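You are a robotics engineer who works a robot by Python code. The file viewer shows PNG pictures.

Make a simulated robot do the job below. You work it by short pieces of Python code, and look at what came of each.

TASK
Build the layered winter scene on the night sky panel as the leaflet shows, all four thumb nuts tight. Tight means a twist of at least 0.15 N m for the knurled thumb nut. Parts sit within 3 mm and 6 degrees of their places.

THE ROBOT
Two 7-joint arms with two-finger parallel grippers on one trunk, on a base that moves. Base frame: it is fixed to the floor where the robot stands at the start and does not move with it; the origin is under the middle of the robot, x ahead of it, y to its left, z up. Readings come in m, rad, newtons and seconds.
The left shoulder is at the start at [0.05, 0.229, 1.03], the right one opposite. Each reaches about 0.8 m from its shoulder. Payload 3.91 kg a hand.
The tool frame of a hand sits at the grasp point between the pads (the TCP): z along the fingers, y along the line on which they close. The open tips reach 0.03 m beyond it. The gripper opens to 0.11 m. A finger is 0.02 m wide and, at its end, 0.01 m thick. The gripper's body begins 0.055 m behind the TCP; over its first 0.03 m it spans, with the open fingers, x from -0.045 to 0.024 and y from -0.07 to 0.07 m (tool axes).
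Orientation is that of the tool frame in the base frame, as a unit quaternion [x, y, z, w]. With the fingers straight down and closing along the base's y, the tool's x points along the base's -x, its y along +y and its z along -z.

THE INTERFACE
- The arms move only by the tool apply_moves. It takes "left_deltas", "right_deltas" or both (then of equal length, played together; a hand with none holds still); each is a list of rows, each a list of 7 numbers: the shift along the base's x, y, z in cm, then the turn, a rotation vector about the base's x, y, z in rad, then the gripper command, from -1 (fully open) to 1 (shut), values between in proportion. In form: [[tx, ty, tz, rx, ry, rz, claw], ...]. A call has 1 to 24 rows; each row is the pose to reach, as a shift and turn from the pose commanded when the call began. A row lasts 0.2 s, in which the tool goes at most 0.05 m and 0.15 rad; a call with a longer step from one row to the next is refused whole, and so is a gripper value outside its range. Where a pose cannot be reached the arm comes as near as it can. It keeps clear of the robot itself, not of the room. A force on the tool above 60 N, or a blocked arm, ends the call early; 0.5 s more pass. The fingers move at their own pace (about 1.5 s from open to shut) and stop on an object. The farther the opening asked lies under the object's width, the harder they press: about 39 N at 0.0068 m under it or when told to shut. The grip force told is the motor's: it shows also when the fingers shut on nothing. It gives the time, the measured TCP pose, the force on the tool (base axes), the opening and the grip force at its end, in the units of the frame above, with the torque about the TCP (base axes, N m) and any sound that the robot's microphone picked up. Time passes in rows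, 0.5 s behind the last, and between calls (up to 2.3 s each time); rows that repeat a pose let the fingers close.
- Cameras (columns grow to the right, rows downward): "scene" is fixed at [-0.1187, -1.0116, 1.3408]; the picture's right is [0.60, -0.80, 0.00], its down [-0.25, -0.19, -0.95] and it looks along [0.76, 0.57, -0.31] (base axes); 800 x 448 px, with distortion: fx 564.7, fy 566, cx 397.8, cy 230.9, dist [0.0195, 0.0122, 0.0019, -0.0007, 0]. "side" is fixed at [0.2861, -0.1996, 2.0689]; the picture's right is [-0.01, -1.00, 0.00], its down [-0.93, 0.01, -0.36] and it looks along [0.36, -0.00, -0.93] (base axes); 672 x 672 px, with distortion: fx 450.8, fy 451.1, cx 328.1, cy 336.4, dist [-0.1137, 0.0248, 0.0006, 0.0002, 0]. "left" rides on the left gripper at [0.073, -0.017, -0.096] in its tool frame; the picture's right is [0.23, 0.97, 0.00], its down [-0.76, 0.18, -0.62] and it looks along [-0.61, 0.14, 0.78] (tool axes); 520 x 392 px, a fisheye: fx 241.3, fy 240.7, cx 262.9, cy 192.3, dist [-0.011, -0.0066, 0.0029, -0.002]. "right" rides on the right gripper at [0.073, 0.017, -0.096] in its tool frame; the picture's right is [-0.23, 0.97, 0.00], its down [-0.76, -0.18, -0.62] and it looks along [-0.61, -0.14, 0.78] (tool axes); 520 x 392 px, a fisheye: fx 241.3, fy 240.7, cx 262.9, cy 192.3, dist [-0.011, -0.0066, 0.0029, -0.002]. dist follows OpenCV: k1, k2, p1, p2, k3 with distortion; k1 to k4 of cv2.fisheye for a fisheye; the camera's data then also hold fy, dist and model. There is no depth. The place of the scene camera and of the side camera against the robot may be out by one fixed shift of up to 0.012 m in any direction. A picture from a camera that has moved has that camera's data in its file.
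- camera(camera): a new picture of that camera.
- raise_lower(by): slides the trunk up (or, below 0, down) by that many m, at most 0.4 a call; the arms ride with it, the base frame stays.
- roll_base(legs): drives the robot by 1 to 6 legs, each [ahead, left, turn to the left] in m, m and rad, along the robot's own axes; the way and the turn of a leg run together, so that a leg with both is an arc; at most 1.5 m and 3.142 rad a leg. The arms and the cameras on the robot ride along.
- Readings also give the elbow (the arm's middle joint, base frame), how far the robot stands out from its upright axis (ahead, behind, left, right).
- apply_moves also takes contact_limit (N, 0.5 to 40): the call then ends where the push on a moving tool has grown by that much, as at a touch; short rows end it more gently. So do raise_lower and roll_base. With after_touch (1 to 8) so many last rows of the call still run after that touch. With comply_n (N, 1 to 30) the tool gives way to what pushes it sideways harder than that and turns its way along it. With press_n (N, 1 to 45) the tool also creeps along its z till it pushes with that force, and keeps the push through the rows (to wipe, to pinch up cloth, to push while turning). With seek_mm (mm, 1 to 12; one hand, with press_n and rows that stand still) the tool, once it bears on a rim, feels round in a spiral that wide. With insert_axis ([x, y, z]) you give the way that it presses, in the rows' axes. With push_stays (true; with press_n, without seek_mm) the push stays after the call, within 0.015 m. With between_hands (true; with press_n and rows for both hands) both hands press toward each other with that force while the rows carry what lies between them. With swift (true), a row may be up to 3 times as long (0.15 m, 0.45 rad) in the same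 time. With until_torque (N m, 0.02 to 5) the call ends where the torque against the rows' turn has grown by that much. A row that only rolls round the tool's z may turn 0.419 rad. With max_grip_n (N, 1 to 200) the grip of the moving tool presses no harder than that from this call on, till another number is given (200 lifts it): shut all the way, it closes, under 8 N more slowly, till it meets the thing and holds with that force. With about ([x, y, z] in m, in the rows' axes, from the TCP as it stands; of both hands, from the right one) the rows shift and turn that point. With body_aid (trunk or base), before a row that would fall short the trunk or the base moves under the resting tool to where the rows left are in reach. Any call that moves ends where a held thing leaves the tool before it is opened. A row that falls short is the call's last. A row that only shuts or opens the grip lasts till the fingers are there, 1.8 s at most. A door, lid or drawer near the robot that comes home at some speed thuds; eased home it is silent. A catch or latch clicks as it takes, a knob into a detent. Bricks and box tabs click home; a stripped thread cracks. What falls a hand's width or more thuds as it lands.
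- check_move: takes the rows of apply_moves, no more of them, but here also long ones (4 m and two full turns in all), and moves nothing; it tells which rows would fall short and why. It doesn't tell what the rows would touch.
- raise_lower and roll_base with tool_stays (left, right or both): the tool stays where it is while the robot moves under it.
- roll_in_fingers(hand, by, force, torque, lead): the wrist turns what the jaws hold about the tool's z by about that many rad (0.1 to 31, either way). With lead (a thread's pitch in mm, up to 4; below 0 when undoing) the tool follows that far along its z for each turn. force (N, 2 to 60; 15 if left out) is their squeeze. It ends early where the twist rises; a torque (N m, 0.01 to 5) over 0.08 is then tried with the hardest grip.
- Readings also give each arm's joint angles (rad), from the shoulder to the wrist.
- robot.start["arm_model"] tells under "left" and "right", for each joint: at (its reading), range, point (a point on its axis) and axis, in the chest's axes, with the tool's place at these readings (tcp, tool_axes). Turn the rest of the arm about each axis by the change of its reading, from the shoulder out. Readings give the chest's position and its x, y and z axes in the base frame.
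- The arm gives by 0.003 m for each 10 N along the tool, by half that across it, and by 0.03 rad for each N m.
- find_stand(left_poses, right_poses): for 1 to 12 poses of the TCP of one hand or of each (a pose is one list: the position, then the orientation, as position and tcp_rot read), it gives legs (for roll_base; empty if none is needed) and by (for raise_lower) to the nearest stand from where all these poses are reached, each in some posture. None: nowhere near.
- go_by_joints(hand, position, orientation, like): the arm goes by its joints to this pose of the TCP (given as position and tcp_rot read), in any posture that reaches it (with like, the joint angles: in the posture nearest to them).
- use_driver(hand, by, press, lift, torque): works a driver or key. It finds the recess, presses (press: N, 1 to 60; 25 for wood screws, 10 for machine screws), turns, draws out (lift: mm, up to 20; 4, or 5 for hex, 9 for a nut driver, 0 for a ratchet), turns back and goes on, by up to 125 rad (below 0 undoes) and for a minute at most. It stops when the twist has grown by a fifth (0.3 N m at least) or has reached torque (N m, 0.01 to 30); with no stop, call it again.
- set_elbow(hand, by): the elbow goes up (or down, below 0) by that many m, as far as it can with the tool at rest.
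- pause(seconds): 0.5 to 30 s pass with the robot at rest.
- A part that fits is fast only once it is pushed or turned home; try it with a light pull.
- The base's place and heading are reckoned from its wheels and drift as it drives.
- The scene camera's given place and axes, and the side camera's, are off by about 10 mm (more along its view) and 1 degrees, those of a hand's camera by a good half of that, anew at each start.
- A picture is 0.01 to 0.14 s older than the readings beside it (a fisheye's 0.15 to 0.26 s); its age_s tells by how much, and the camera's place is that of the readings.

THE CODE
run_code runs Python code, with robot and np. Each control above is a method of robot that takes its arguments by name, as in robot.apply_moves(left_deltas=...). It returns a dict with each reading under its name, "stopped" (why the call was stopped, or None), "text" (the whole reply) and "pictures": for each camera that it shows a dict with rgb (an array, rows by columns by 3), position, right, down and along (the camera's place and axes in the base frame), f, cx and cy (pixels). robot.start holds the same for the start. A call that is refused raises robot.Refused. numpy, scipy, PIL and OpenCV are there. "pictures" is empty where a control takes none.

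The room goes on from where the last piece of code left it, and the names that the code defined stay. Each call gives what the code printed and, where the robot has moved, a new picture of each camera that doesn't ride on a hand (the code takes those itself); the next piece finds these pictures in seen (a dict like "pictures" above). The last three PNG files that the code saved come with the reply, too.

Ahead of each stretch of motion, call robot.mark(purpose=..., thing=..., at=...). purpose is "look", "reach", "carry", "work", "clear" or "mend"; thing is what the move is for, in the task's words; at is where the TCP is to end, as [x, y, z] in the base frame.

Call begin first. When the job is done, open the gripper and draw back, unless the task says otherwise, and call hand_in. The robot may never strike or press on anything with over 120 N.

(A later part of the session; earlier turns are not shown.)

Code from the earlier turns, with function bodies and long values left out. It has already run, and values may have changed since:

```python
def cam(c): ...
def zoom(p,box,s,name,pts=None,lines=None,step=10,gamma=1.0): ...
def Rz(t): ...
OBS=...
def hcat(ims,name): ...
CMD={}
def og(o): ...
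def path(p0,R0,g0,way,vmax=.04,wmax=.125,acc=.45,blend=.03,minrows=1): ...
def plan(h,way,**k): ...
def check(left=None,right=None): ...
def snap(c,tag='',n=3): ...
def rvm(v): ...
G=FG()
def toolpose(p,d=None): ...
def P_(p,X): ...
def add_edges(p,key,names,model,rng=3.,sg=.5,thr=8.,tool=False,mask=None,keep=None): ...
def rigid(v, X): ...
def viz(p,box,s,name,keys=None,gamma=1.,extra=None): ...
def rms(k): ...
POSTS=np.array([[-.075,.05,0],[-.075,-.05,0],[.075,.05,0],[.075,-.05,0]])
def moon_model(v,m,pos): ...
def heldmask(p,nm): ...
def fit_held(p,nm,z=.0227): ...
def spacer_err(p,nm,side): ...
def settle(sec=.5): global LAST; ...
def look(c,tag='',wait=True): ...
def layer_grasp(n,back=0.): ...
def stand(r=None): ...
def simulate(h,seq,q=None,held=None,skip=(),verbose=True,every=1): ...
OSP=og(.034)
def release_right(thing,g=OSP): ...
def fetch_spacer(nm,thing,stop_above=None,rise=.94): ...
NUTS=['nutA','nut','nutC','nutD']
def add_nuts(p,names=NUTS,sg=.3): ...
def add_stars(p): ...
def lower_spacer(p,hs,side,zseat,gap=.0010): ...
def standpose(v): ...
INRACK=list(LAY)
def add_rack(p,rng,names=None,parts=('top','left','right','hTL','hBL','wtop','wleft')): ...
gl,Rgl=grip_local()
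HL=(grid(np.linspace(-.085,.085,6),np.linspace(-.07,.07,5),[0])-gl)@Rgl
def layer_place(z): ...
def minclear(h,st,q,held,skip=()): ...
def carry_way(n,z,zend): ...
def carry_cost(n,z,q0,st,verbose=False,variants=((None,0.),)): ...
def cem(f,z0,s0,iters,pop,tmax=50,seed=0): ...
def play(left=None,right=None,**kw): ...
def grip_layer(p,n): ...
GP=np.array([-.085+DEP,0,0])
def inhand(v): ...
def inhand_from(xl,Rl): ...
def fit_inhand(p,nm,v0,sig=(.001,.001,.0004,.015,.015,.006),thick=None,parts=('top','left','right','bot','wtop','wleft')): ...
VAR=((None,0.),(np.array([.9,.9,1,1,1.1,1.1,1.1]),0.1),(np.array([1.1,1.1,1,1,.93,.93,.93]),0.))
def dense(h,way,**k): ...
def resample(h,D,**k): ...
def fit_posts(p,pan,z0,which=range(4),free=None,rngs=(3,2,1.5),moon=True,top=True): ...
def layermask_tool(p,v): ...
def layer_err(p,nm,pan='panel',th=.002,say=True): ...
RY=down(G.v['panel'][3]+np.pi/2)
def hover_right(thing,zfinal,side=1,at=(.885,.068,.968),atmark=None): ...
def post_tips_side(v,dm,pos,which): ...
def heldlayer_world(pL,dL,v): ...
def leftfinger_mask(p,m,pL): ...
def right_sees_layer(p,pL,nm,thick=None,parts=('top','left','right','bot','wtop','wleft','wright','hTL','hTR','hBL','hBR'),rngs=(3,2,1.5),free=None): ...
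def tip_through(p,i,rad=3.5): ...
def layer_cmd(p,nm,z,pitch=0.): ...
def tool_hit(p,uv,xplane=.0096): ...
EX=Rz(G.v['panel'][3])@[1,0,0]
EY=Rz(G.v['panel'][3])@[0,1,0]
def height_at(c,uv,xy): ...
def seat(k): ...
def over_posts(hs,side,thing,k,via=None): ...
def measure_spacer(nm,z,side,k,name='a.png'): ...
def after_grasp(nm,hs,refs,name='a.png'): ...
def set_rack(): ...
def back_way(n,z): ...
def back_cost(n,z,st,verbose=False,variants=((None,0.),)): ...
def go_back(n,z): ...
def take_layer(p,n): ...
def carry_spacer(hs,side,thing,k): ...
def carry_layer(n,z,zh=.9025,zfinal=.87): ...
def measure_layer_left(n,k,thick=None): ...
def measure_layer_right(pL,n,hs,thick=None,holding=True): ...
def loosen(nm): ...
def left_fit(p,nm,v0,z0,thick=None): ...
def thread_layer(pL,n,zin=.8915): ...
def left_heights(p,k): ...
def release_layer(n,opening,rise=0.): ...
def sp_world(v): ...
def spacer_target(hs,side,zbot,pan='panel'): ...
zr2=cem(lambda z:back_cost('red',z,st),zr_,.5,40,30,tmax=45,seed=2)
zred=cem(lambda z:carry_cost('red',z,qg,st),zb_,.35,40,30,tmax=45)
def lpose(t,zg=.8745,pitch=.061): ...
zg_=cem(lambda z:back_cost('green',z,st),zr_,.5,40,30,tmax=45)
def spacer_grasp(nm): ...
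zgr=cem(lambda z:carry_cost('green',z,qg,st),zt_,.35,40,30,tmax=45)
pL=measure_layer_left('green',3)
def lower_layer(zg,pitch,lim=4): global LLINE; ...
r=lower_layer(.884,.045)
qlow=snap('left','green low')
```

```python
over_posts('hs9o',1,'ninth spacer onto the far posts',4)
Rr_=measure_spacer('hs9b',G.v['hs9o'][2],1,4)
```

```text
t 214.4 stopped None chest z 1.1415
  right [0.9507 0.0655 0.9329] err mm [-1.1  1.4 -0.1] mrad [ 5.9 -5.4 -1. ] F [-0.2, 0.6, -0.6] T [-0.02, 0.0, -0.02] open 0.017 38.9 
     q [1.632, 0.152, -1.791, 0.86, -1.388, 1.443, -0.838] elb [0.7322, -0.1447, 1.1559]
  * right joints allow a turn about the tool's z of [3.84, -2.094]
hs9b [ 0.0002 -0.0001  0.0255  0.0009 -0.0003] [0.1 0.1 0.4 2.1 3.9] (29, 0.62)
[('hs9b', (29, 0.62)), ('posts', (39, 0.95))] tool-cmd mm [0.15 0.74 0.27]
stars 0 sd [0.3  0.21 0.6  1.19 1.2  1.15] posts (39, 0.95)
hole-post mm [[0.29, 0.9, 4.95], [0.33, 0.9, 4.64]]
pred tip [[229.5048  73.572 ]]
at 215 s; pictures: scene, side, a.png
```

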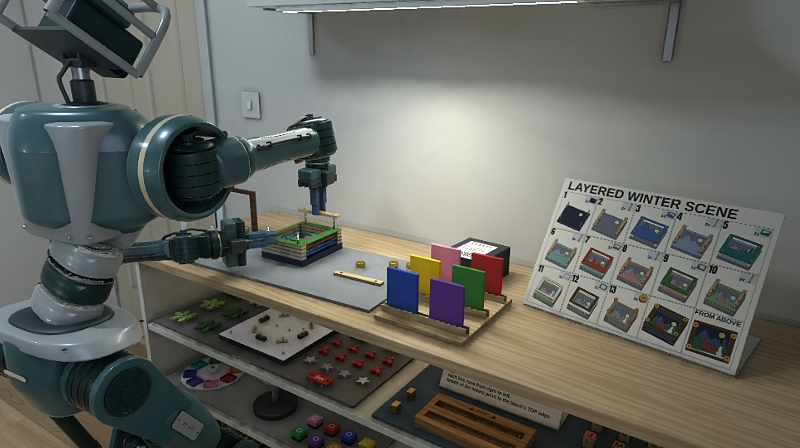

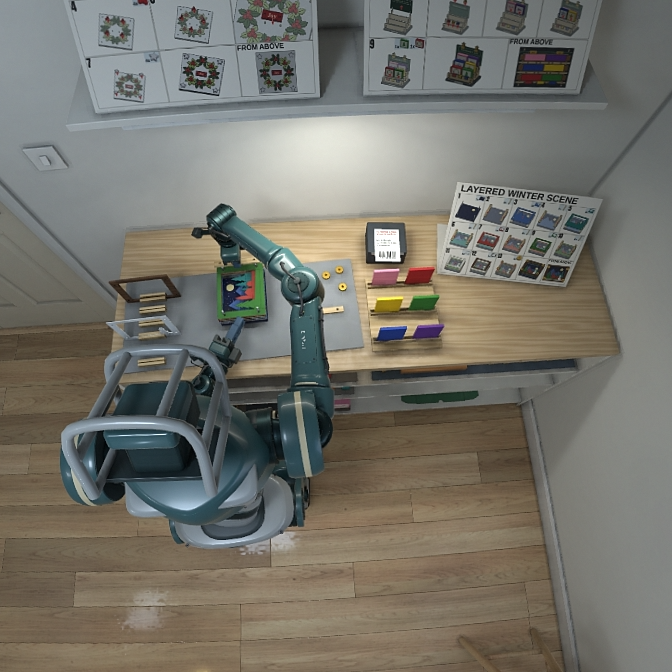

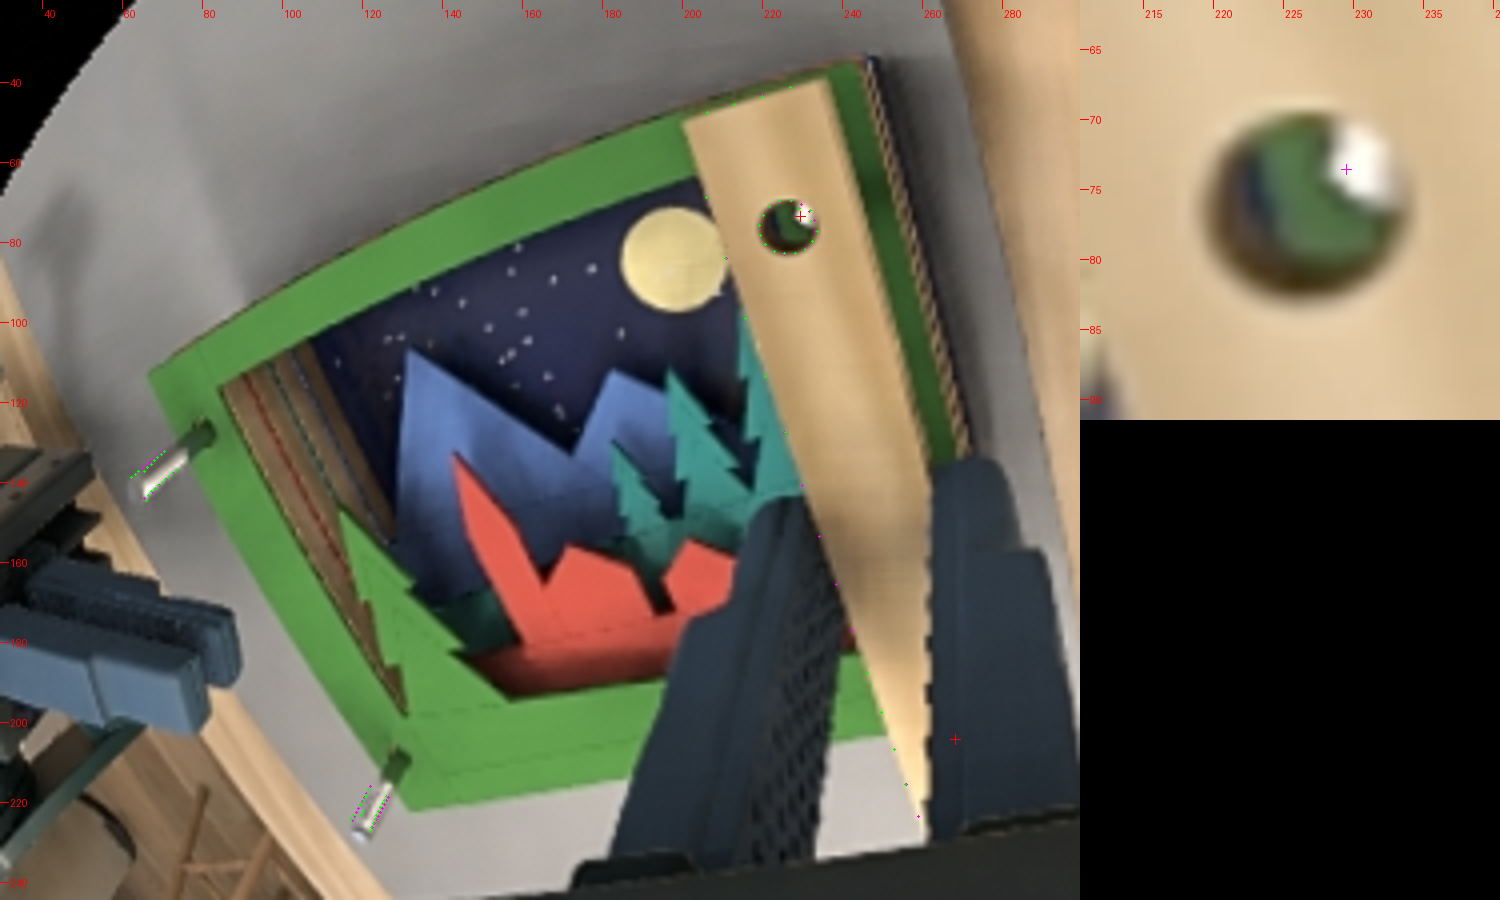

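```python
def fit_sky(p,keepmoon=None):
    G.f.pop((p['id'],'posts'),None); p.get('meas',{}).pop('posts',None); G.v[p['pn']]=np.zeros(6)
    for rng in(3,2):
        add_edges(p,'moon',['panel','moonp'],moon_model,rng,mask=p['mask'],thr=20,keep=keepmoon); G.solve(free=[p['pn']],it=3)
    for it in range(3):
        n=add_stars(p); G.solve(free=[p['pn']],it=3)
    print('stars',n,'moon',rms((p['id'],'moon')),'sd',(G.sd[p['pn']]*1e3).round(2),'tool-cmd mm',((toolpose(p)[0]-p['cmd'][0])*1e3).round(2))
def measure_spacer(nm,z,side,k,name='a.png',p=None):
    if p is None: p=look('right',nm); fit_held(p,nm,z); p['mask']=heldmask(p,nm)
    fit_sky(p); e,Pp=spacer_err(p,nm,side); print('pred tip',P_(p,Pp[0]))
    Pall=rigid(G.v['panel'],POSTS+[0,0,G.v['pdim'][2]])
    box=(30,20,300,245) if side>0 else (190,10,470,235)
    hcat([viz(p,box,4,None,extra=P_(p,Pall)),zoom(p,(211,62,241,92),14,None,pts=P_(p,Pp),step=5,gamma=.7)],name); return p
_=measure_spacer('hs9b',0,1,4,p=Rr_)
```

```text
stars 18 moon (14, 0.25) sd [0.19 0.16 0.34 1.16 1.11 0.95] tool-cmd mm [-1.41  0.58  0.63]
hole-post mm [[-1.2, 0.74, 5.3], [-1.29, 0.73, 5.0]]
pred tip [[232.1459  72.7511]]
at 215 s; pictures: a.png
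```

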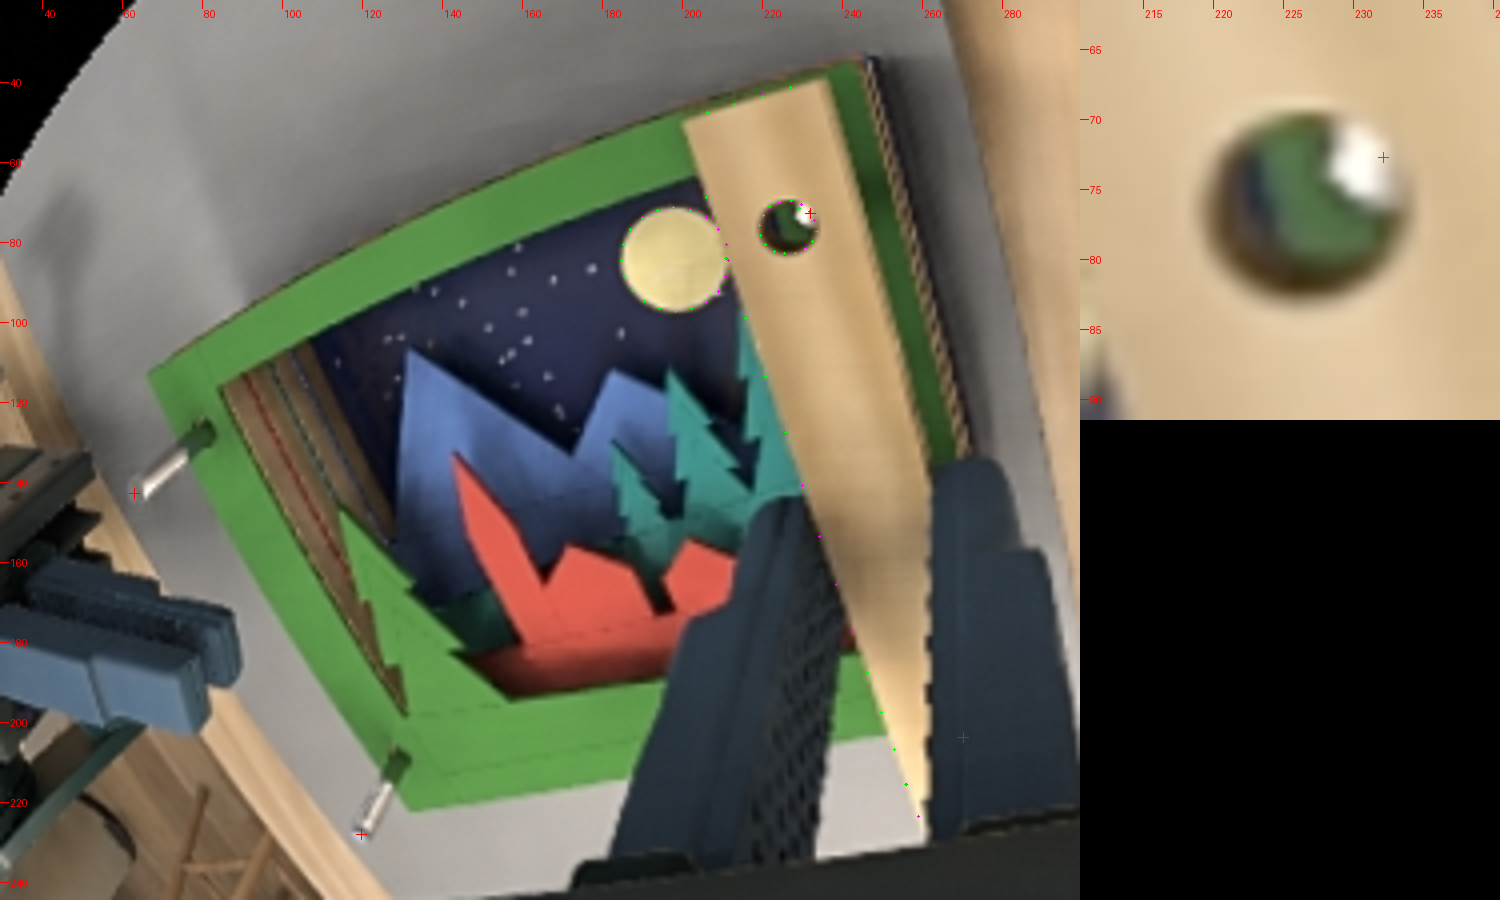

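```python
r,left=lower_spacer(Rr_,'hs9b',1,seat(4),gap=.0022); assert left<.003
release_right('ninth spacer'); fetch_spacer('s10','tenth spacer')
p=look('right','s10 gripped'); add_nuts(p); G.solve(free=[p['pn']],it=3)
x,R=toolpose(p); l=R.T@(G.v['s10'][:3]-x); print('in tool',l,'tool-cmd',x-CMD['right'][0],LAST['right_opening'],LAST['right_finger_force']); fit_held(p,'hs10',l[2])
viz(p,(60,0,460,260),3,'a.png',extra=P_(p,np.array([G.v[n] for n in NUTS]))); Rs10=p
```

```text
t 216.8 stopped None chest z 1.1415
  right [0.9526 0.064  0.9028] err mm [-0.6  0.5  0.4] mrad [ 3.7 -5.  -3.5] F [-0.3, -0.7, -0.4] T [0.01, -0.02, -0.01] open 0.017 38.9 
     q [1.578, 0.133, -1.805, 0.817, -1.405, 1.407, -0.859] elb [0.7341, -0.1376, 1.1369]
  * right joints allow a turn about the tool's z of [3.84, -2.094]
left to go mm 0.0
t 217.3 stopped None chest z 1.1415
  right [0.9527 0.064  0.9027] err mm [-0.5  0.5  0.3] mrad [ 3.7 -5.  -3.5] F [0.2, 0.4, 0.0] T [0.01, -0.02, -0.02] open 0.0338 0.1 
     q [1.578, 0.133, -1.805, 0.817, -1.405, 1.407, -0.859] elb [0.7341, -0.1376, 1.1369]
  * left_mean force [-0.29, 0.07, 0.17]
  * right_mean force [0.0, -0.22, -0.27]
  * right joints allow a turn about the tool's z of [3.84, -2.094]
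t 221.0 stopped None chest z 1.14
  right [ 0.8263 -0.1802  0.8412] err mm [-2.4  0.4  1.3] mrad [ 8.5  0.5 -0.6] F [-0.2, 0.7, 0.7] T [-0.02, 0.02, 0.02] open 0.0166 39.0 
     q [1.621, 1.018, -1.99, 1.765, -1.613, 1.19, -0.791] elb [0.6366, -0.3856, 1.1411]
  * left_mean force [0.16, -0.07, 0.02]
  * right_mean force [0.05, 0.08, 0.12]
  * right joints allow a turn about the tool's z of [3.665, -2.094]
in tool [-0.0001  0.0013  0.0253] tool-cmd [-0.0013 -0.0002  0.0003] 0.0164 38.8
hs10 [-0.      0.      0.0254  0.0019 -0.0008] [0.1 0.1 0.4 2.3 3.9] (28, 0.34)
at 222 s; pictures: scene, side, a.png
```

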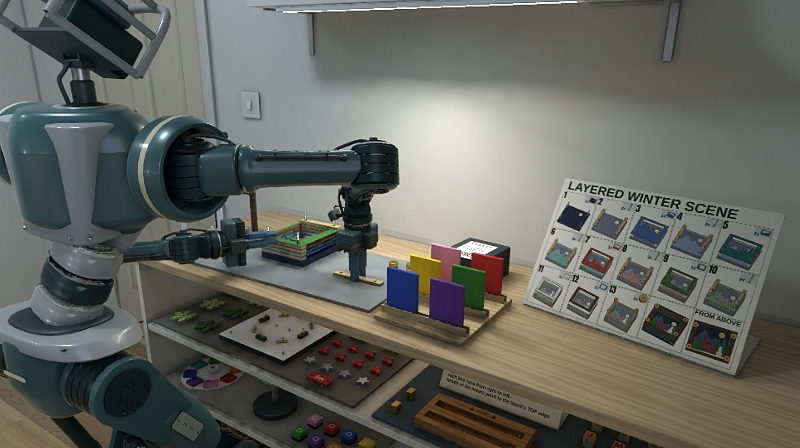

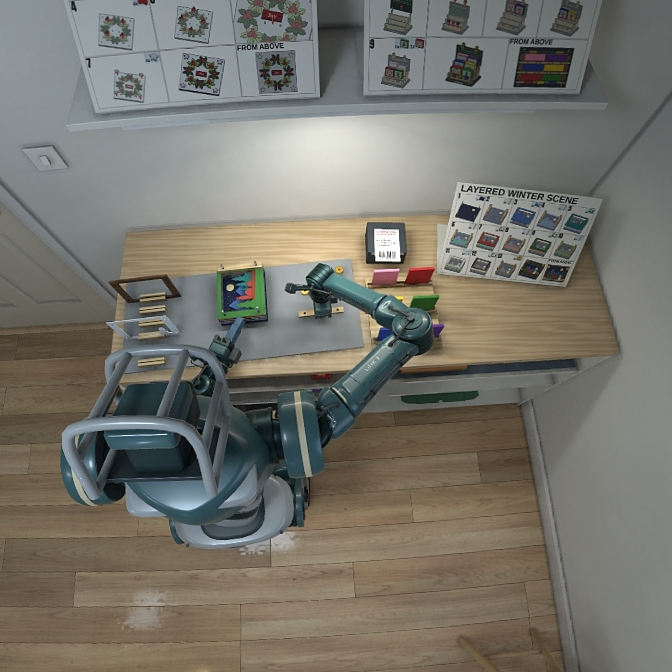

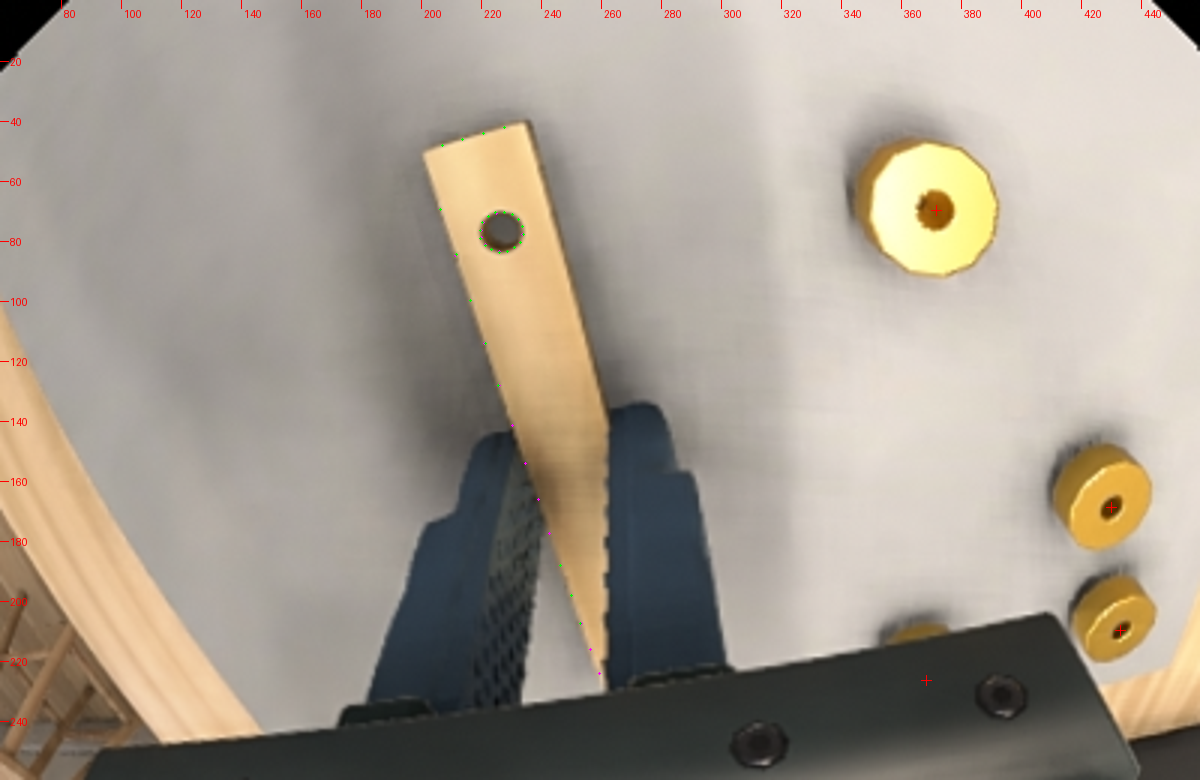

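```python
OBS['rhand']=(np.array([.83,-.16,1.0]),Rz(.11),np.array([.08,.09,.15]))
st=stand()
print(back_cost('white',zg_,st,True),back_cost('white',zr2,st,True))
zw_=cem(lambda z:back_cost('white',z,st),zg_,.5,40,30,tmax=45)
back_cost('white',zw_,st,True,VAR)
_=simulate('left',plan('left',back_way('white',zw_)),every=2)
```

```text
rows 22 L 0.64 rot 2.12 clear 0.031 marg 0.26 elbow [0.432 0.589 1.077] dq 0.2 [ 1.01  1.2  -1.24  1.3  -0.62  1.41 -1.76]
rows 22 L 0.634 rot 2.12 clear 0.021 marg 0.14 elbow [0.435 0.591 1.087] dq 0.23 [ 1.12  1.21 -1.4   1.3  -0.56  1.39 -1.8 ]
6.436131612409988 7.666848230469554
iters 40 best 6.103501451885767 sg 0.05323901715044218
rows 22 L 0.574 rot 2.21 clear 0.032 marg 0.21 elbow [0.432 0.589 1.077] dq 0.2 [ 1.01  1.2  -1.24  1.3  -0.61  1.41 -1.76]
rows 22 L 0.574 rot 2.21 clear 0.032 marg 0.21 elbow [0.435 0.591 1.088] dq 0.19 [ 1.12  1.21 -1.4   1.3  -0.56  1.39 -1.8 ]
rows 22 L 0.574 rot 2.21 clear 0.032 marg 0.21 elbow [0.43  0.588 1.068] dq 0.2 [ 0.93  1.19 -1.12  1.3  -0.66  1.43 -1.74]
0 [0.753 0.059 0.902] [ 0.38  0.38 -1.24  2.03 -0.85 -0.82 -0.28] 0.0 [0.46 0.41 0.87] [(0.011, 'fing', 'panel'), (0.027, 'body', 'table')]
2 [0.763 0.074 0.973] [ 0.53  0.44 -1.2   2.19 -0.56 -0.88 -0.46] 0.0 [0.5  0.43 0.9 ] [(0.044, 'cam', 'rack'), (0.056, 'fing', 'panel')]
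4 [0.767 0.13  1.024] [ 0.75  0.76 -1.16  2.3  -0.24 -0.61 -0.52] 0.0001 [0.5  0.52 0.97] [(0.044, 'cam', 'rack'), (0.054, 'body', 'rack')]
6 [0.768 0.187 1.055] [ 0.95  1.05 -1.2   2.28 -0.07 -0.21 -0.58] 0.0 [0.46 0.57 1.05] [(0.043, 'body', 'rack'), (0.077, 'wrist', 'rack')]
8 [0.763 0.238 1.063] [ 1.09  1.23 -1.3   2.19 -0.08  0.13 -0.66] 0.0 [0.43 0.59 1.09] [(0.045, 'body', 'rack'), (0.079, 'wrist', 'rack')]
10 [0.757 0.285 1.057] [ 1.1   1.34 -1.28  2.1  -0.16  0.4  -0.78] 0.0 [0.4 0.6 1.1] [(0.034, 'body', 'rack'), (0.076, 'wrist', 'rack')]
12 [0.75  0.331 1.051] [ 1.09  1.41 -1.25  1.98 -0.22  0.64 -0.94] 0.0 [0.38 0.6  1.11] [(0.033, 'body', 'rack'), (0.081, 'wrist', 'rack')]
14 [0.743 0.378 1.044] [ 1.09  1.45 -1.23  1.86 -0.28  0.85 -1.12] 0.0 [0.37 0.6  1.12] [(0.062, 'body', 'rack'), (0.077, 'fing', 'rack')]
16 [0.737 0.421 1.034] [ 1.1   1.45 -1.21  1.72 -0.36  1.05 -1.31] 0.0 [0.37 0.6  1.12] [(0.068, 'fing', 'rack'), (0.098, 'body', 'rack')]
18 [0.736 0.451 1.015] [ 1.12  1.39 -1.21  1.55 -0.48  1.27 -1.48] 0.0 [0.39 0.6  1.11] [(0.053, 'fing', 'rack'), (0.118, 'body', 'rack')]
20 [0.739 0.46  0.963] [ 1.11  1.25 -1.24  1.37 -0.6   1.44 -1.65] 0.0 [0.42 0.59 1.1 ] [(0.021, 'fing', 'rack'), (0.105, 'body', 'rack')]
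22 [0.74  0.46  0.911] [ 1.03  1.2  -1.27  1.3  -0.6   1.41 -1.77] 0.0 [0.43 0.59 1.08] [(0.021, 'fing', 'rack'), (0.084, 'fing', 'table')]
at 222 s; pictures: none, as the robot has not moved
```

```python
Lp=go_back('white',zw_)
carry_spacer('hs10',-1,'tenth spacer onto the near posts',4)
Rr_=measure_spacer('hs10b',G.v['hs10'][2],-1,4,'b.png')
```

```text
model [ 1.01  1.2  -1.24  1.3  -0.61  1.41 -1.76] 23
t 226.6 stopped None chest z 1.14
  left [0.7375 0.4596 0.9115] err mm [-2.  -0.2  0.5] mrad [ 1.1 -6.4  4.1] F [-0.9, 0.5, -0.9] T [-0.02, 0.01, -0.01] open 0.0237 0.0 
     q [1.002, 1.208, -1.232, 1.312, -0.616, 1.405, -1.765] elb [0.4264, 0.5887, 1.0751]
  * left joints allow a turn about the tool's z of [1.222, -4.887]
[('Lwhite', (22, 1.02)), ('Lbrown', (55, 0.6))] [ 0.7543  0.3262  0.8074  0.1081 -0.0023] [0.1  0.16 0.19 1.07 0.97 0.93]
edge middle in tool [-0.0057 -0.0005  0.0593] normal [ 0.0024  1.     -0.0039] tool-cmd [-0.0008 -0.0002 -0.0001]
t 229.9 stopped None chest z 1.1404
  right [0.8004 0.0499 0.9346] err mm [-2.   0.3  1.7] mrad [ 7.1 -1.1 -0.9] F [0.1, 0.4, 0.2] T [-0.01, -0.02, -0.02] open 0.0164 38.8 
     q [1.724, 0.452, -1.815, 1.709, -1.456, 1.37, -0.3] elb [0.7232, -0.2358, 1.1801]
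  * right joints allow a turn about the tool's z of [3.316, -2.618]
hs10b [-0.     -0.      0.0255  0.0025 -0.0013] [0.1 0.1 0.4 2.3 3.9] (28, 0.39)
stars 19 moon (20, 0.45) sd [0.13 0.14 0.25 1.16 1.15 0.86] tool-cmd mm [-1.21  0.07  1.05]
hole-post mm [[-1.17, 0.22, 5.64], [-1.35, 0.21, 5.3]]
pred tip [[232.3775  72.1601]]
at 230 s; pictures: scene, side, a.png, b.png
```

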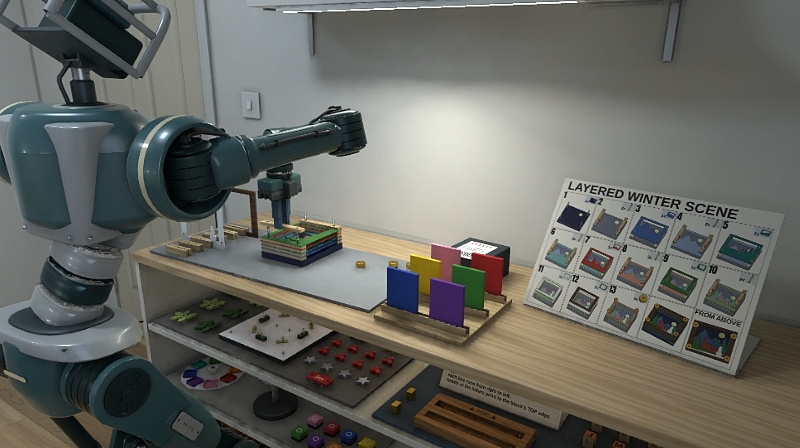

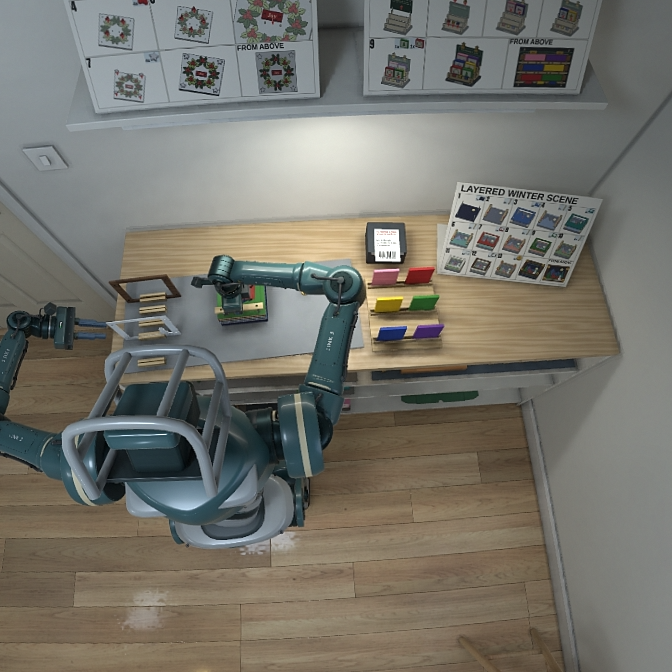

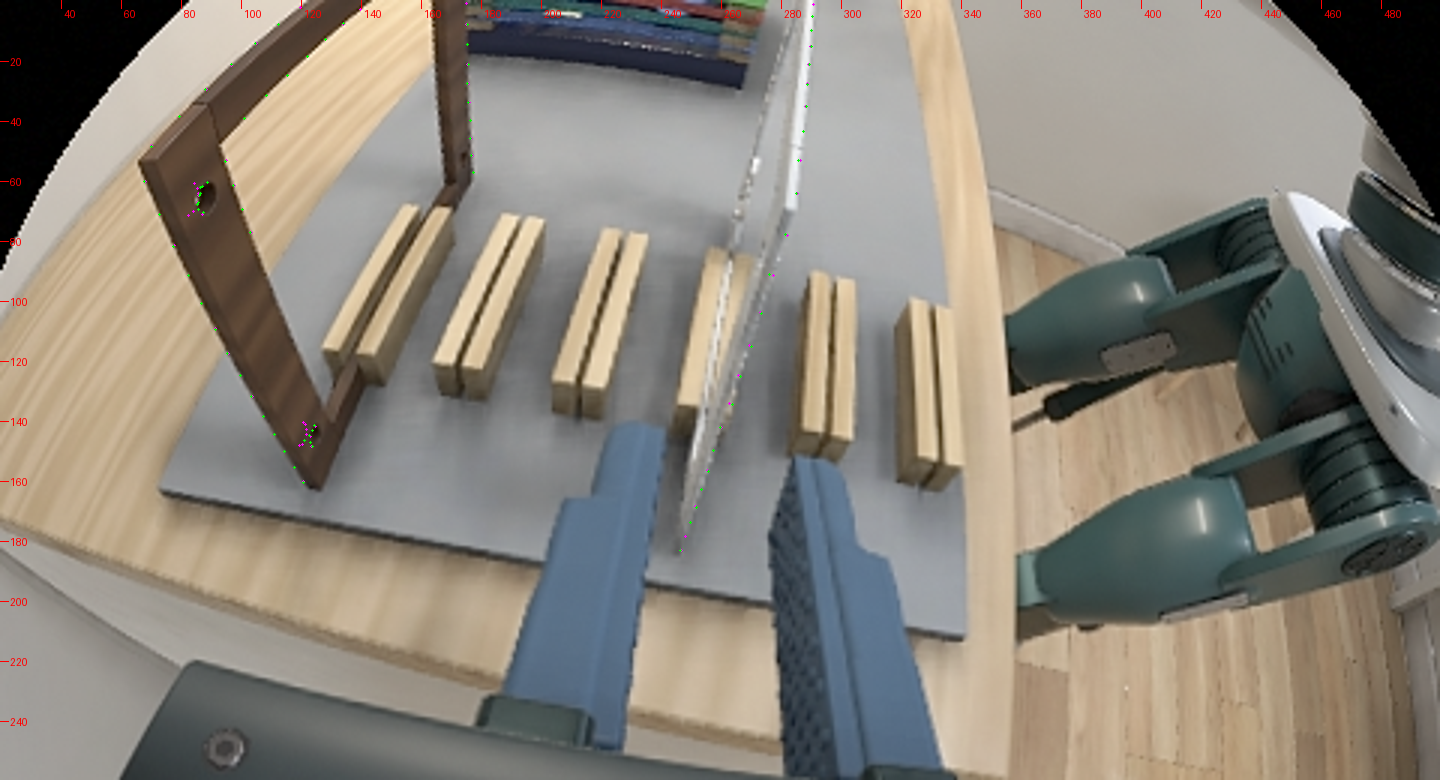

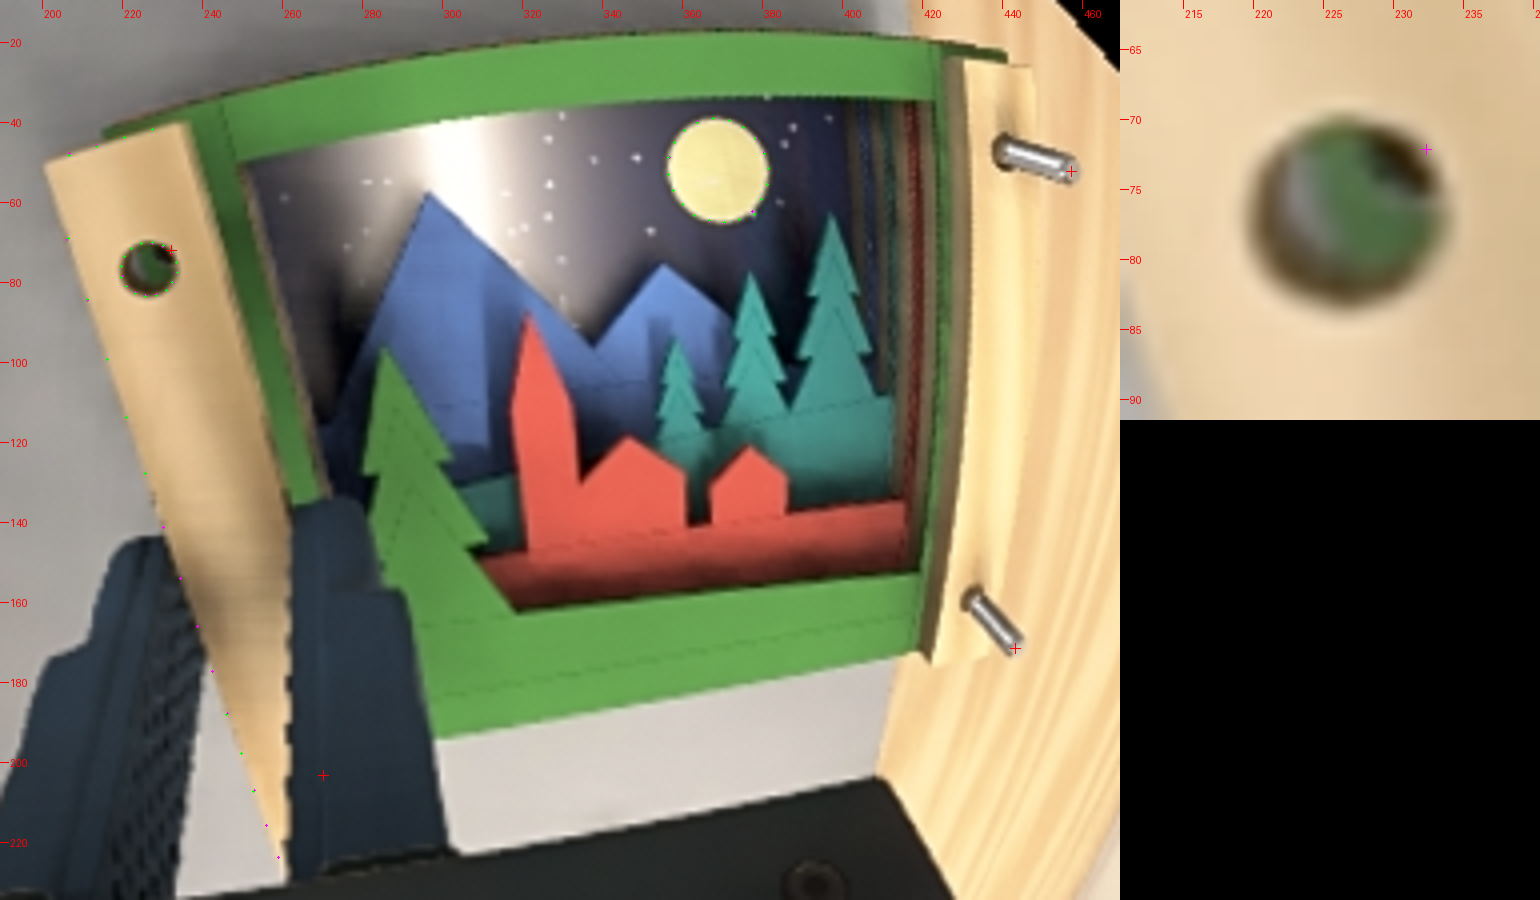

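```python
r,left=lower_spacer(Rr_,'hs10b',-1,seat(4),gap=.0022); assert left<.003
WAIT=np.array([.88,-.135,.968])
robot.mark(purpose='clear',thing='tenth spacer',at=[float(v) for v in WAIT])
p0,R0=CMD['right']; ON=og(.040)
s=[(p0,R0,OSP)]+path(p0,R0,OSP,[(np.r_[p0[:2],.958],R0,OSP,.02),(WAIT,RY,ON)],vmax=.038)
t=check(right=s); assert 'every row' in t,t
play(right=s[:1]); play(right=s[1:])
Rw=look('right','waiting over nuts'); add_nuts(Rw); G.solve(free=[Rw['pn']],it=3)
zoom(Rw,(100,0,460,240),3.5,'a.png',pts=P_(Rw,np.array([G.v[n] for n in NUTS])),step=20)
zoom(cam('scene'),(240,205,350,285),9,'b.png')
```

```text
t 232.2 stopped None chest z 1.1404
  right [0.8028 0.049  0.9017] err mm [-0.9 -0.5 -0.2] mrad [11.7 -1.  -2.7] F [-0.2, 0.0, -0.2] T [-0.03, 0.01, 0.03] open 0.0164 39.4 
     q [1.67, 0.443, -1.845, 1.693, -1.508, 1.323, -0.298] elb [0.7261, -0.2354, 1.1648]
  * right joints allow a turn about the tool's z of [3.316, -2.618]
left to go mm 0.0
t 233.0 stopped None chest z 1.1404
  right [0.8026 0.0492 0.9017] err mm [-1.1 -0.3 -0.2] mrad [ 3.6 -7.1 -4.2] F [-0.1, -0.7, 0.0] T [0.02, 0.03, -0.03] open 0.0339 0.1 
     q [1.672, 0.438, -1.848, 1.695, -1.513, 1.326, -0.291] elb [0.7242, -0.2313, 1.1617]
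  * left_mean force [-0.07, -0.17, -0.18]
  * right_mean force [0.2, -0.17, 0.18]
  * right joints allow a turn about the tool's z of [3.316, -2.618]
t 235.2 stopped None chest z 1.1407
  right [ 0.8786 -0.1338  0.9689] err mm [-1.4  1.2  0.9] mrad [10.1 -3.8  1. ] F [-0.4, -0.3, -0.3] T [-0.02, 0.0, -0.01] open 0.04 0.1 
     q [1.798, 0.855, -1.833, 1.595, -1.422, 1.468, -0.815] elb [0.6667, -0.3481, 1.1831]
  * right joints allow a turn about the tool's z of [3.84, -2.094]
at 236 s; pictures: scene, side, a.png, b.png
```

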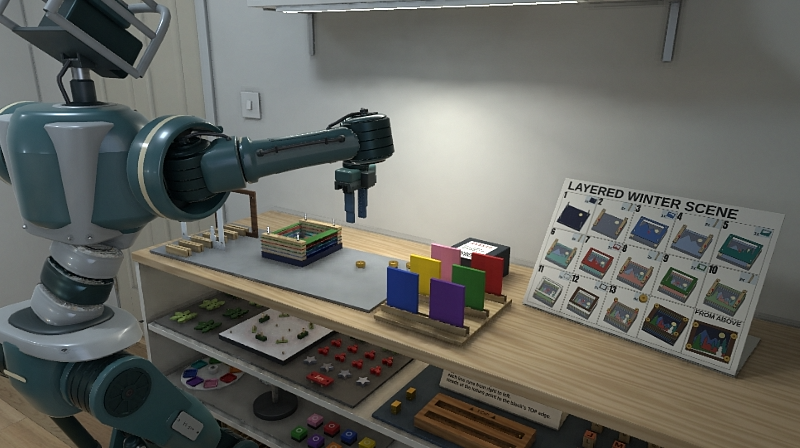

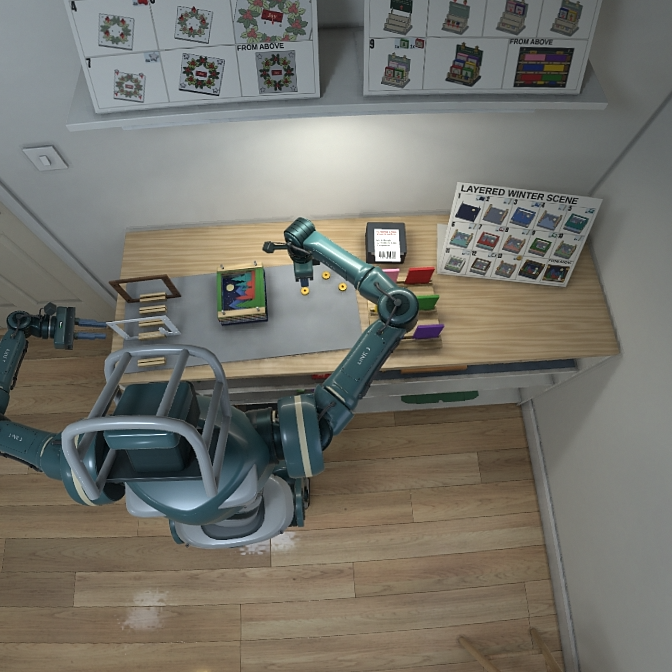

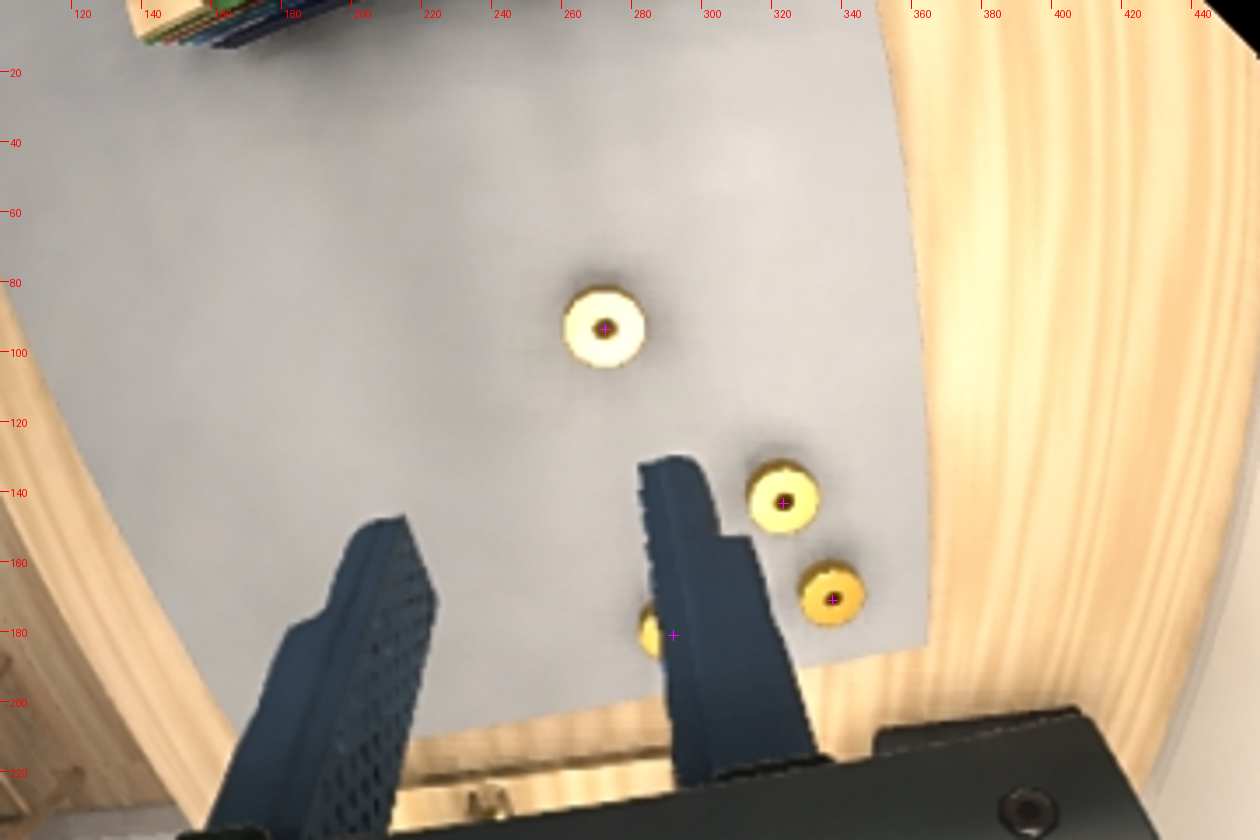

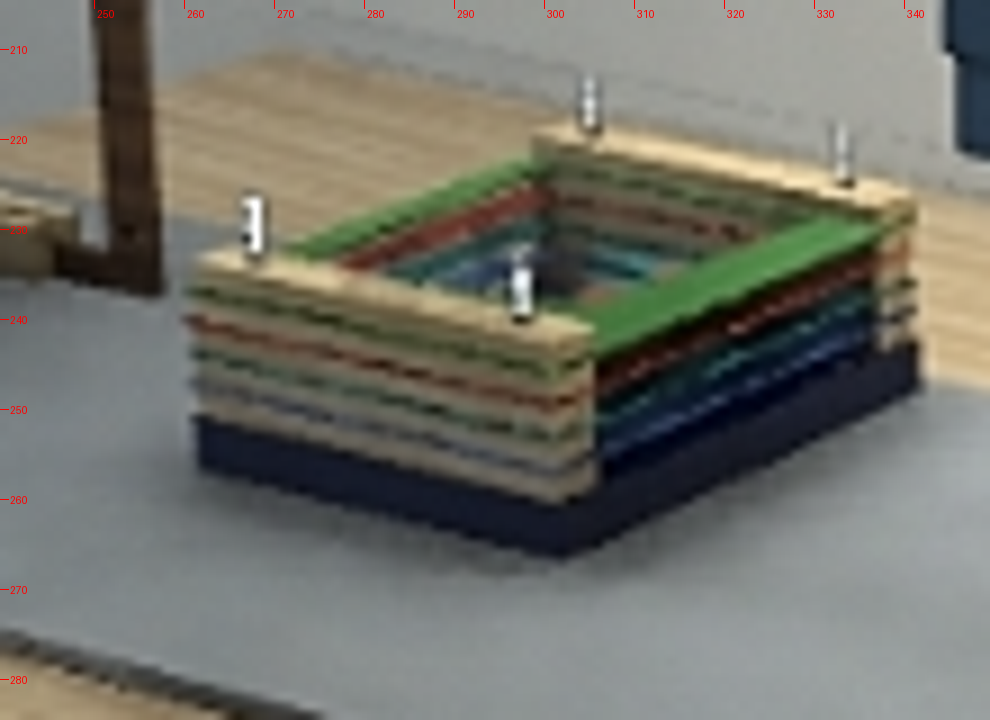

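```python
OBS['rhand']=(np.array([.88,-.125,1.08]),Rz(.1),np.array([.08,.083,.15]))
Lp=look('left','before white',wait=False)
for rng in(3,2,1.5):
    add_rack(Lp,rng); G.solve(free=[Lp['pn']]+(['L'+k for k in INRACK] if rng<3 else []),it=3)
x,R=toolpose(Lp); xl,Rl=standpose(G.v['Lwhite']); e=R.T@(xl+Rl@[-.085,0,0]-x); print('edge middle in tool',e,'normal',R.T@Rl[:,2],'tool-cmd',x-CMD['left'][0]); assert abs(e[1])<.003
robot.mark(purpose='reach',thing='white layer',at=[float(v) for v in layer_grasp('white')[0]])
q=take_layer(Lp,'white')
viz(q,(20,0,500,260),2.5,'a.png',gamma=.8)
st=stand(); qg=np.array(LAST['left_joint angles'])
print(carry_cost('white',zgr,qg,st,True),carry_cost('white',zred,qg,st,True))
zwh=cem(lambda z:carry_cost('white',z,qg,st),zgr,.35,40,30,tmax=45)
carry_cost('white',zwh,qg,st,True,VAR); print(zwh.round(2))
(xg,Rg),way=carry_way('white',zwh,.9025); seq=plan('left',way); _=simulate('left',seq,None,HL)
```

```text
edge middle in tool [-0.006  -0.0004  0.0597] normal [ 0.0022  1.     -0.0039] tool-cmd [-0.0007 -0.0001  0.0004]
t 237.6 stopped None chest z 1.1407
  left [0.7432 0.4232 0.8928] err mm [-0.8 -1.8  1.4] mrad [-2.6 -0.3  3.9] F [0.4, -0.2, 1.3] T [0.02, 0.02, 0.0] open 0.0009 39.1 
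     q [0.995, 1.178, -1.29, 1.382, -0.611, 1.292, -1.752] elb [0.4377, 0.5899, 1.0711]
  * left_mean force [0.14, -0.13, -0.03]
  * right_mean force [0.01, 0.12, -0.01]
  * left joints allow a turn about the tool's z of [1.396, -5.061]
[0.36, -0.07, 0.16] [0.02, -0.01, -0.06] 0.0008 38.9
in hand from rack [-0.0004  0.0002 -0.0002  0.0031 -0.0021 -0.0035] [('Lbrown', (49, 0.79))]
rows 23 L 0.609 rot 2.1 clear 0.017 marg 0.26 elbow [0.474 0.407 0.875] dq 0.17 [ 0.43  0.37 -1.24  1.95 -0.89 -0.77 -0.2 ]
rows 23 L 0.622 rot 2.19 clear 0.013 marg 0.2 elbow [0.544 0.429 0.931] dq 0.23 [ 0.77  0.42 -1.6   1.95 -0.85 -1.02  0.06]
8.109440432770219 13.707018021829866
iters 40 best 7.864400081591137 sg 0.05001998492143633
rows 23 L 0.603 rot 2.1 clear 0.017 marg 0.21 elbow [0.46  0.399 0.866] dq 0.17 [ 0.37  0.35 -1.18  1.95 -0.89 -0.72 -0.26]
rows 23 L 0.603 rot 2.1 clear 0.017 marg 0.21 elbow [0.482 0.411 0.88 ] dq 0.17 [ 0.47  0.39 -1.28  1.95 -0.89 -0.8  -0.17]
rows 23 L 0.603 rot 2.1 clear 0.017 marg 0.21 elbow [0.442 0.387 0.856] dq 0.17 [ 0.29  0.32 -1.1   1.95 -0.88 -0.66 -0.35]
[ 0.18 -1.16  0.56 -0.28  0.31 -0.02  0.14 -1.76 -0.4  -0.97  0.72  0.84]
0 [0.744 0.425 0.909] [ 1.03  1.19 -1.28  1.4  -0.62  1.31 -1.72] 0.0 [0.44 0.59 1.08] [(-0.014, 'fing', 'rack'), (-0.004, 'held', 'rack')]
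1 [0.744 0.425 0.944] [ 1.08  1.23 -1.26  1.45 -0.62  1.33 -1.64] 0.0 [0.43 0.59 1.09] [(-0.014, 'fing', 'rack'), (-0.004, 'held', 'rack')]
2 [0.744 0.425 0.982] [ 1.15  1.25 -1.24  1.49 -0.62  1.37 -1.55] 0.0 [0.43 0.59 1.1 ] [(-0.004, 'held', 'rack'), (0.014, 'fing', 'rack')]
3 [0.743 0.425 1.021] [ 1.22  1.27 -1.21  1.51 -0.62  1.41 -1.46] 0.0 [0.42 0.6  1.11] [(-0.004, 'held', 'rack'), (0.053, 'fing', 'rack')]
4 [0.745 0.411 1.052] [ 1.26  1.27 -1.19  1.55 -0.58  1.4  -1.34] 0.0 [0.43 0.6  1.11] [(0.02, 'held', 'rack'), (0.084, 'fing', 'rack')]
5 [0.748 0.385 1.062] [ 1.25  1.26 -1.19  1.62 -0.53  1.3  -1.22] 0.0 [0.43 0.6  1.11] [(0.032, 'held', 'rack'), (0.094, 'fing', 'rack')]
6 [0.751 0.358 1.072] [ 1.25  1.26 -1.19  1.69 -0.48  1.2  -1.11] 0.0 [0.43 0.6  1.11] [(0.046, 'held', 'rack'), (0.088, 'body', 'rack')]
7 [0.754 0.332 1.082] [ 1.25  1.25 -1.2   1.76 -0.44  1.08 -1.01] 0.0 [0.43 0.59 1.11] [(0.06, 'held', 'rack'), (0.086, 'body', 'rack')]
8 [0.757 0.307 1.09 ] [ 1.24  1.24 -1.2   1.83 -0.41  0.95 -0.91] 0.0 [0.43 0.59 1.11] [(0.072, 'held', 'rack'), (0.086, 'body', 'rack')]
9 [0.759 0.283 1.095] [ 1.23  1.22 -1.21  1.9  -0.38  0.81 -0.83] 0.0 [0.44 0.59 1.11] [(0.083, 'body', 'rack'), (0.083, 'held', 'rack')]
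10 [0.761 0.261 1.097] [ 1.21  1.21 -1.22  1.97 -0.35  0.67 -0.76] 0.0 [0.44 0.59 1.1 ] [(0.079, 'body', 'rack'), (0.096, 'held', 'rack')]
11 [0.763 0.241 1.096] [ 1.19  1.19 -1.24  2.04 -0.33  0.51 -0.71] 0.0 [0.45 0.59 1.1 ] [(0.072, 'body', 'rack'), (0.101, 'held', 'rhand')]
12 [0.765 0.222 1.093] [ 1.16  1.16 -1.25  2.1  -0.3   0.35 -0.68] 0.0 [0.45 0.59 1.09] [(0.064, 'body', 'rack'), (0.088, 'held', 'rhand')]
13 [0.766 0.205 1.086] [ 1.11  1.13 -1.24  2.16 -0.27  0.18 -0.67] 0.0 [0.46 0.58 1.08] [(0.055, 'body', 'rack'), (0.078, 'held', 'rhand')]
14 [0.767 0.189 1.079] [ 1.04  1.08 -1.22  2.21 -0.24  0.01 -0.67] 0.0 [0.47 0.58 1.06] [(0.049, 'body', 'rack'), (0.071, 'held', 'rhand')]
15 [0.768 0.173 1.071] [ 0.96  1.01 -1.19  2.25 -0.23 -0.15 -0.66] 0.0 [0.48 0.56 1.04] [(0.052, 'body', 'rack'), (0.065, 'held', 'rhand')]
16 [0.769 0.156 1.063] [ 0.88  0.92 -1.16  2.28 -0.25 -0.32 -0.64] 0.0 [0.49 0.55 1.02] [(0.054, 'body', 'rack'), (0.059, 'held', 'rhand')]
17 [0.77  0.14  1.056] [ 0.81  0.82 -1.15  2.3  -0.27 -0.48 -0.63] 0.0 [0.5  0.53 0.99] [(0.05, 'body', 'rack'), (0.055, 'held', 'rhand')]
18 [0.771 0.124 1.048] [ 0.75  0.71 -1.14  2.3  -0.31 -0.63 -0.61] 0.0 [0.51 0.51 0.97] [(0.052, 'held', 'rhand'), (0.057, 'body', 'rack')]
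19 [0.772 0.107 1.038] [ 0.69  0.6  -1.14  2.29 -0.37 -0.77 -0.59] 0.0 [0.51 0.48 0.94] [(0.049, 'held', 'rhand'), (0.057, 'cam', 'rack')]
20 [0.774 0.089 1.023] [ 0.62  0.47 -1.14  2.25 -0.45 -0.88 -0.56] 0.0 [0.51 0.44 0.91] [(0.046, 'held', 'rhand'), (0.049, 'cam', 'rack')]
21 [0.776 0.071 0.992] [ 0.53  0.38 -1.16  2.17 -0.57 -0.9  -0.5 ] 0.0 [0.5  0.41 0.89] [(0.036, 'held', 'rhand'), (0.045, 'cam', 'rack')]
22 [0.777 0.063 0.955] [ 0.46  0.36 -1.17  2.08 -0.69 -0.84 -0.43] 0.0 [0.48 0.4  0.88] [(0.029, 'held', 'rhand'), (0.038, 'fing', 'panel')]
23 [0.777 0.062 0.92 ] [ 0.39  0.35 -1.17  2.   -0.81 -0.76 -0.34] 0.0 [0.47 0.4  0.87] [(0.003, 'fing', 'panel'), (0.025, 'held', 'panel')]
24 [0.777 0.062 0.902] [ 0.36  0.35 -1.17  1.95 -0.88 -0.72 -0.28] 0.0 [0.46 0.4  0.87] [(-0.013, 'fing', 'panel'), (0.008, 'held', 'panel')]
at 238 s; pictures: scene, side, a.png
```

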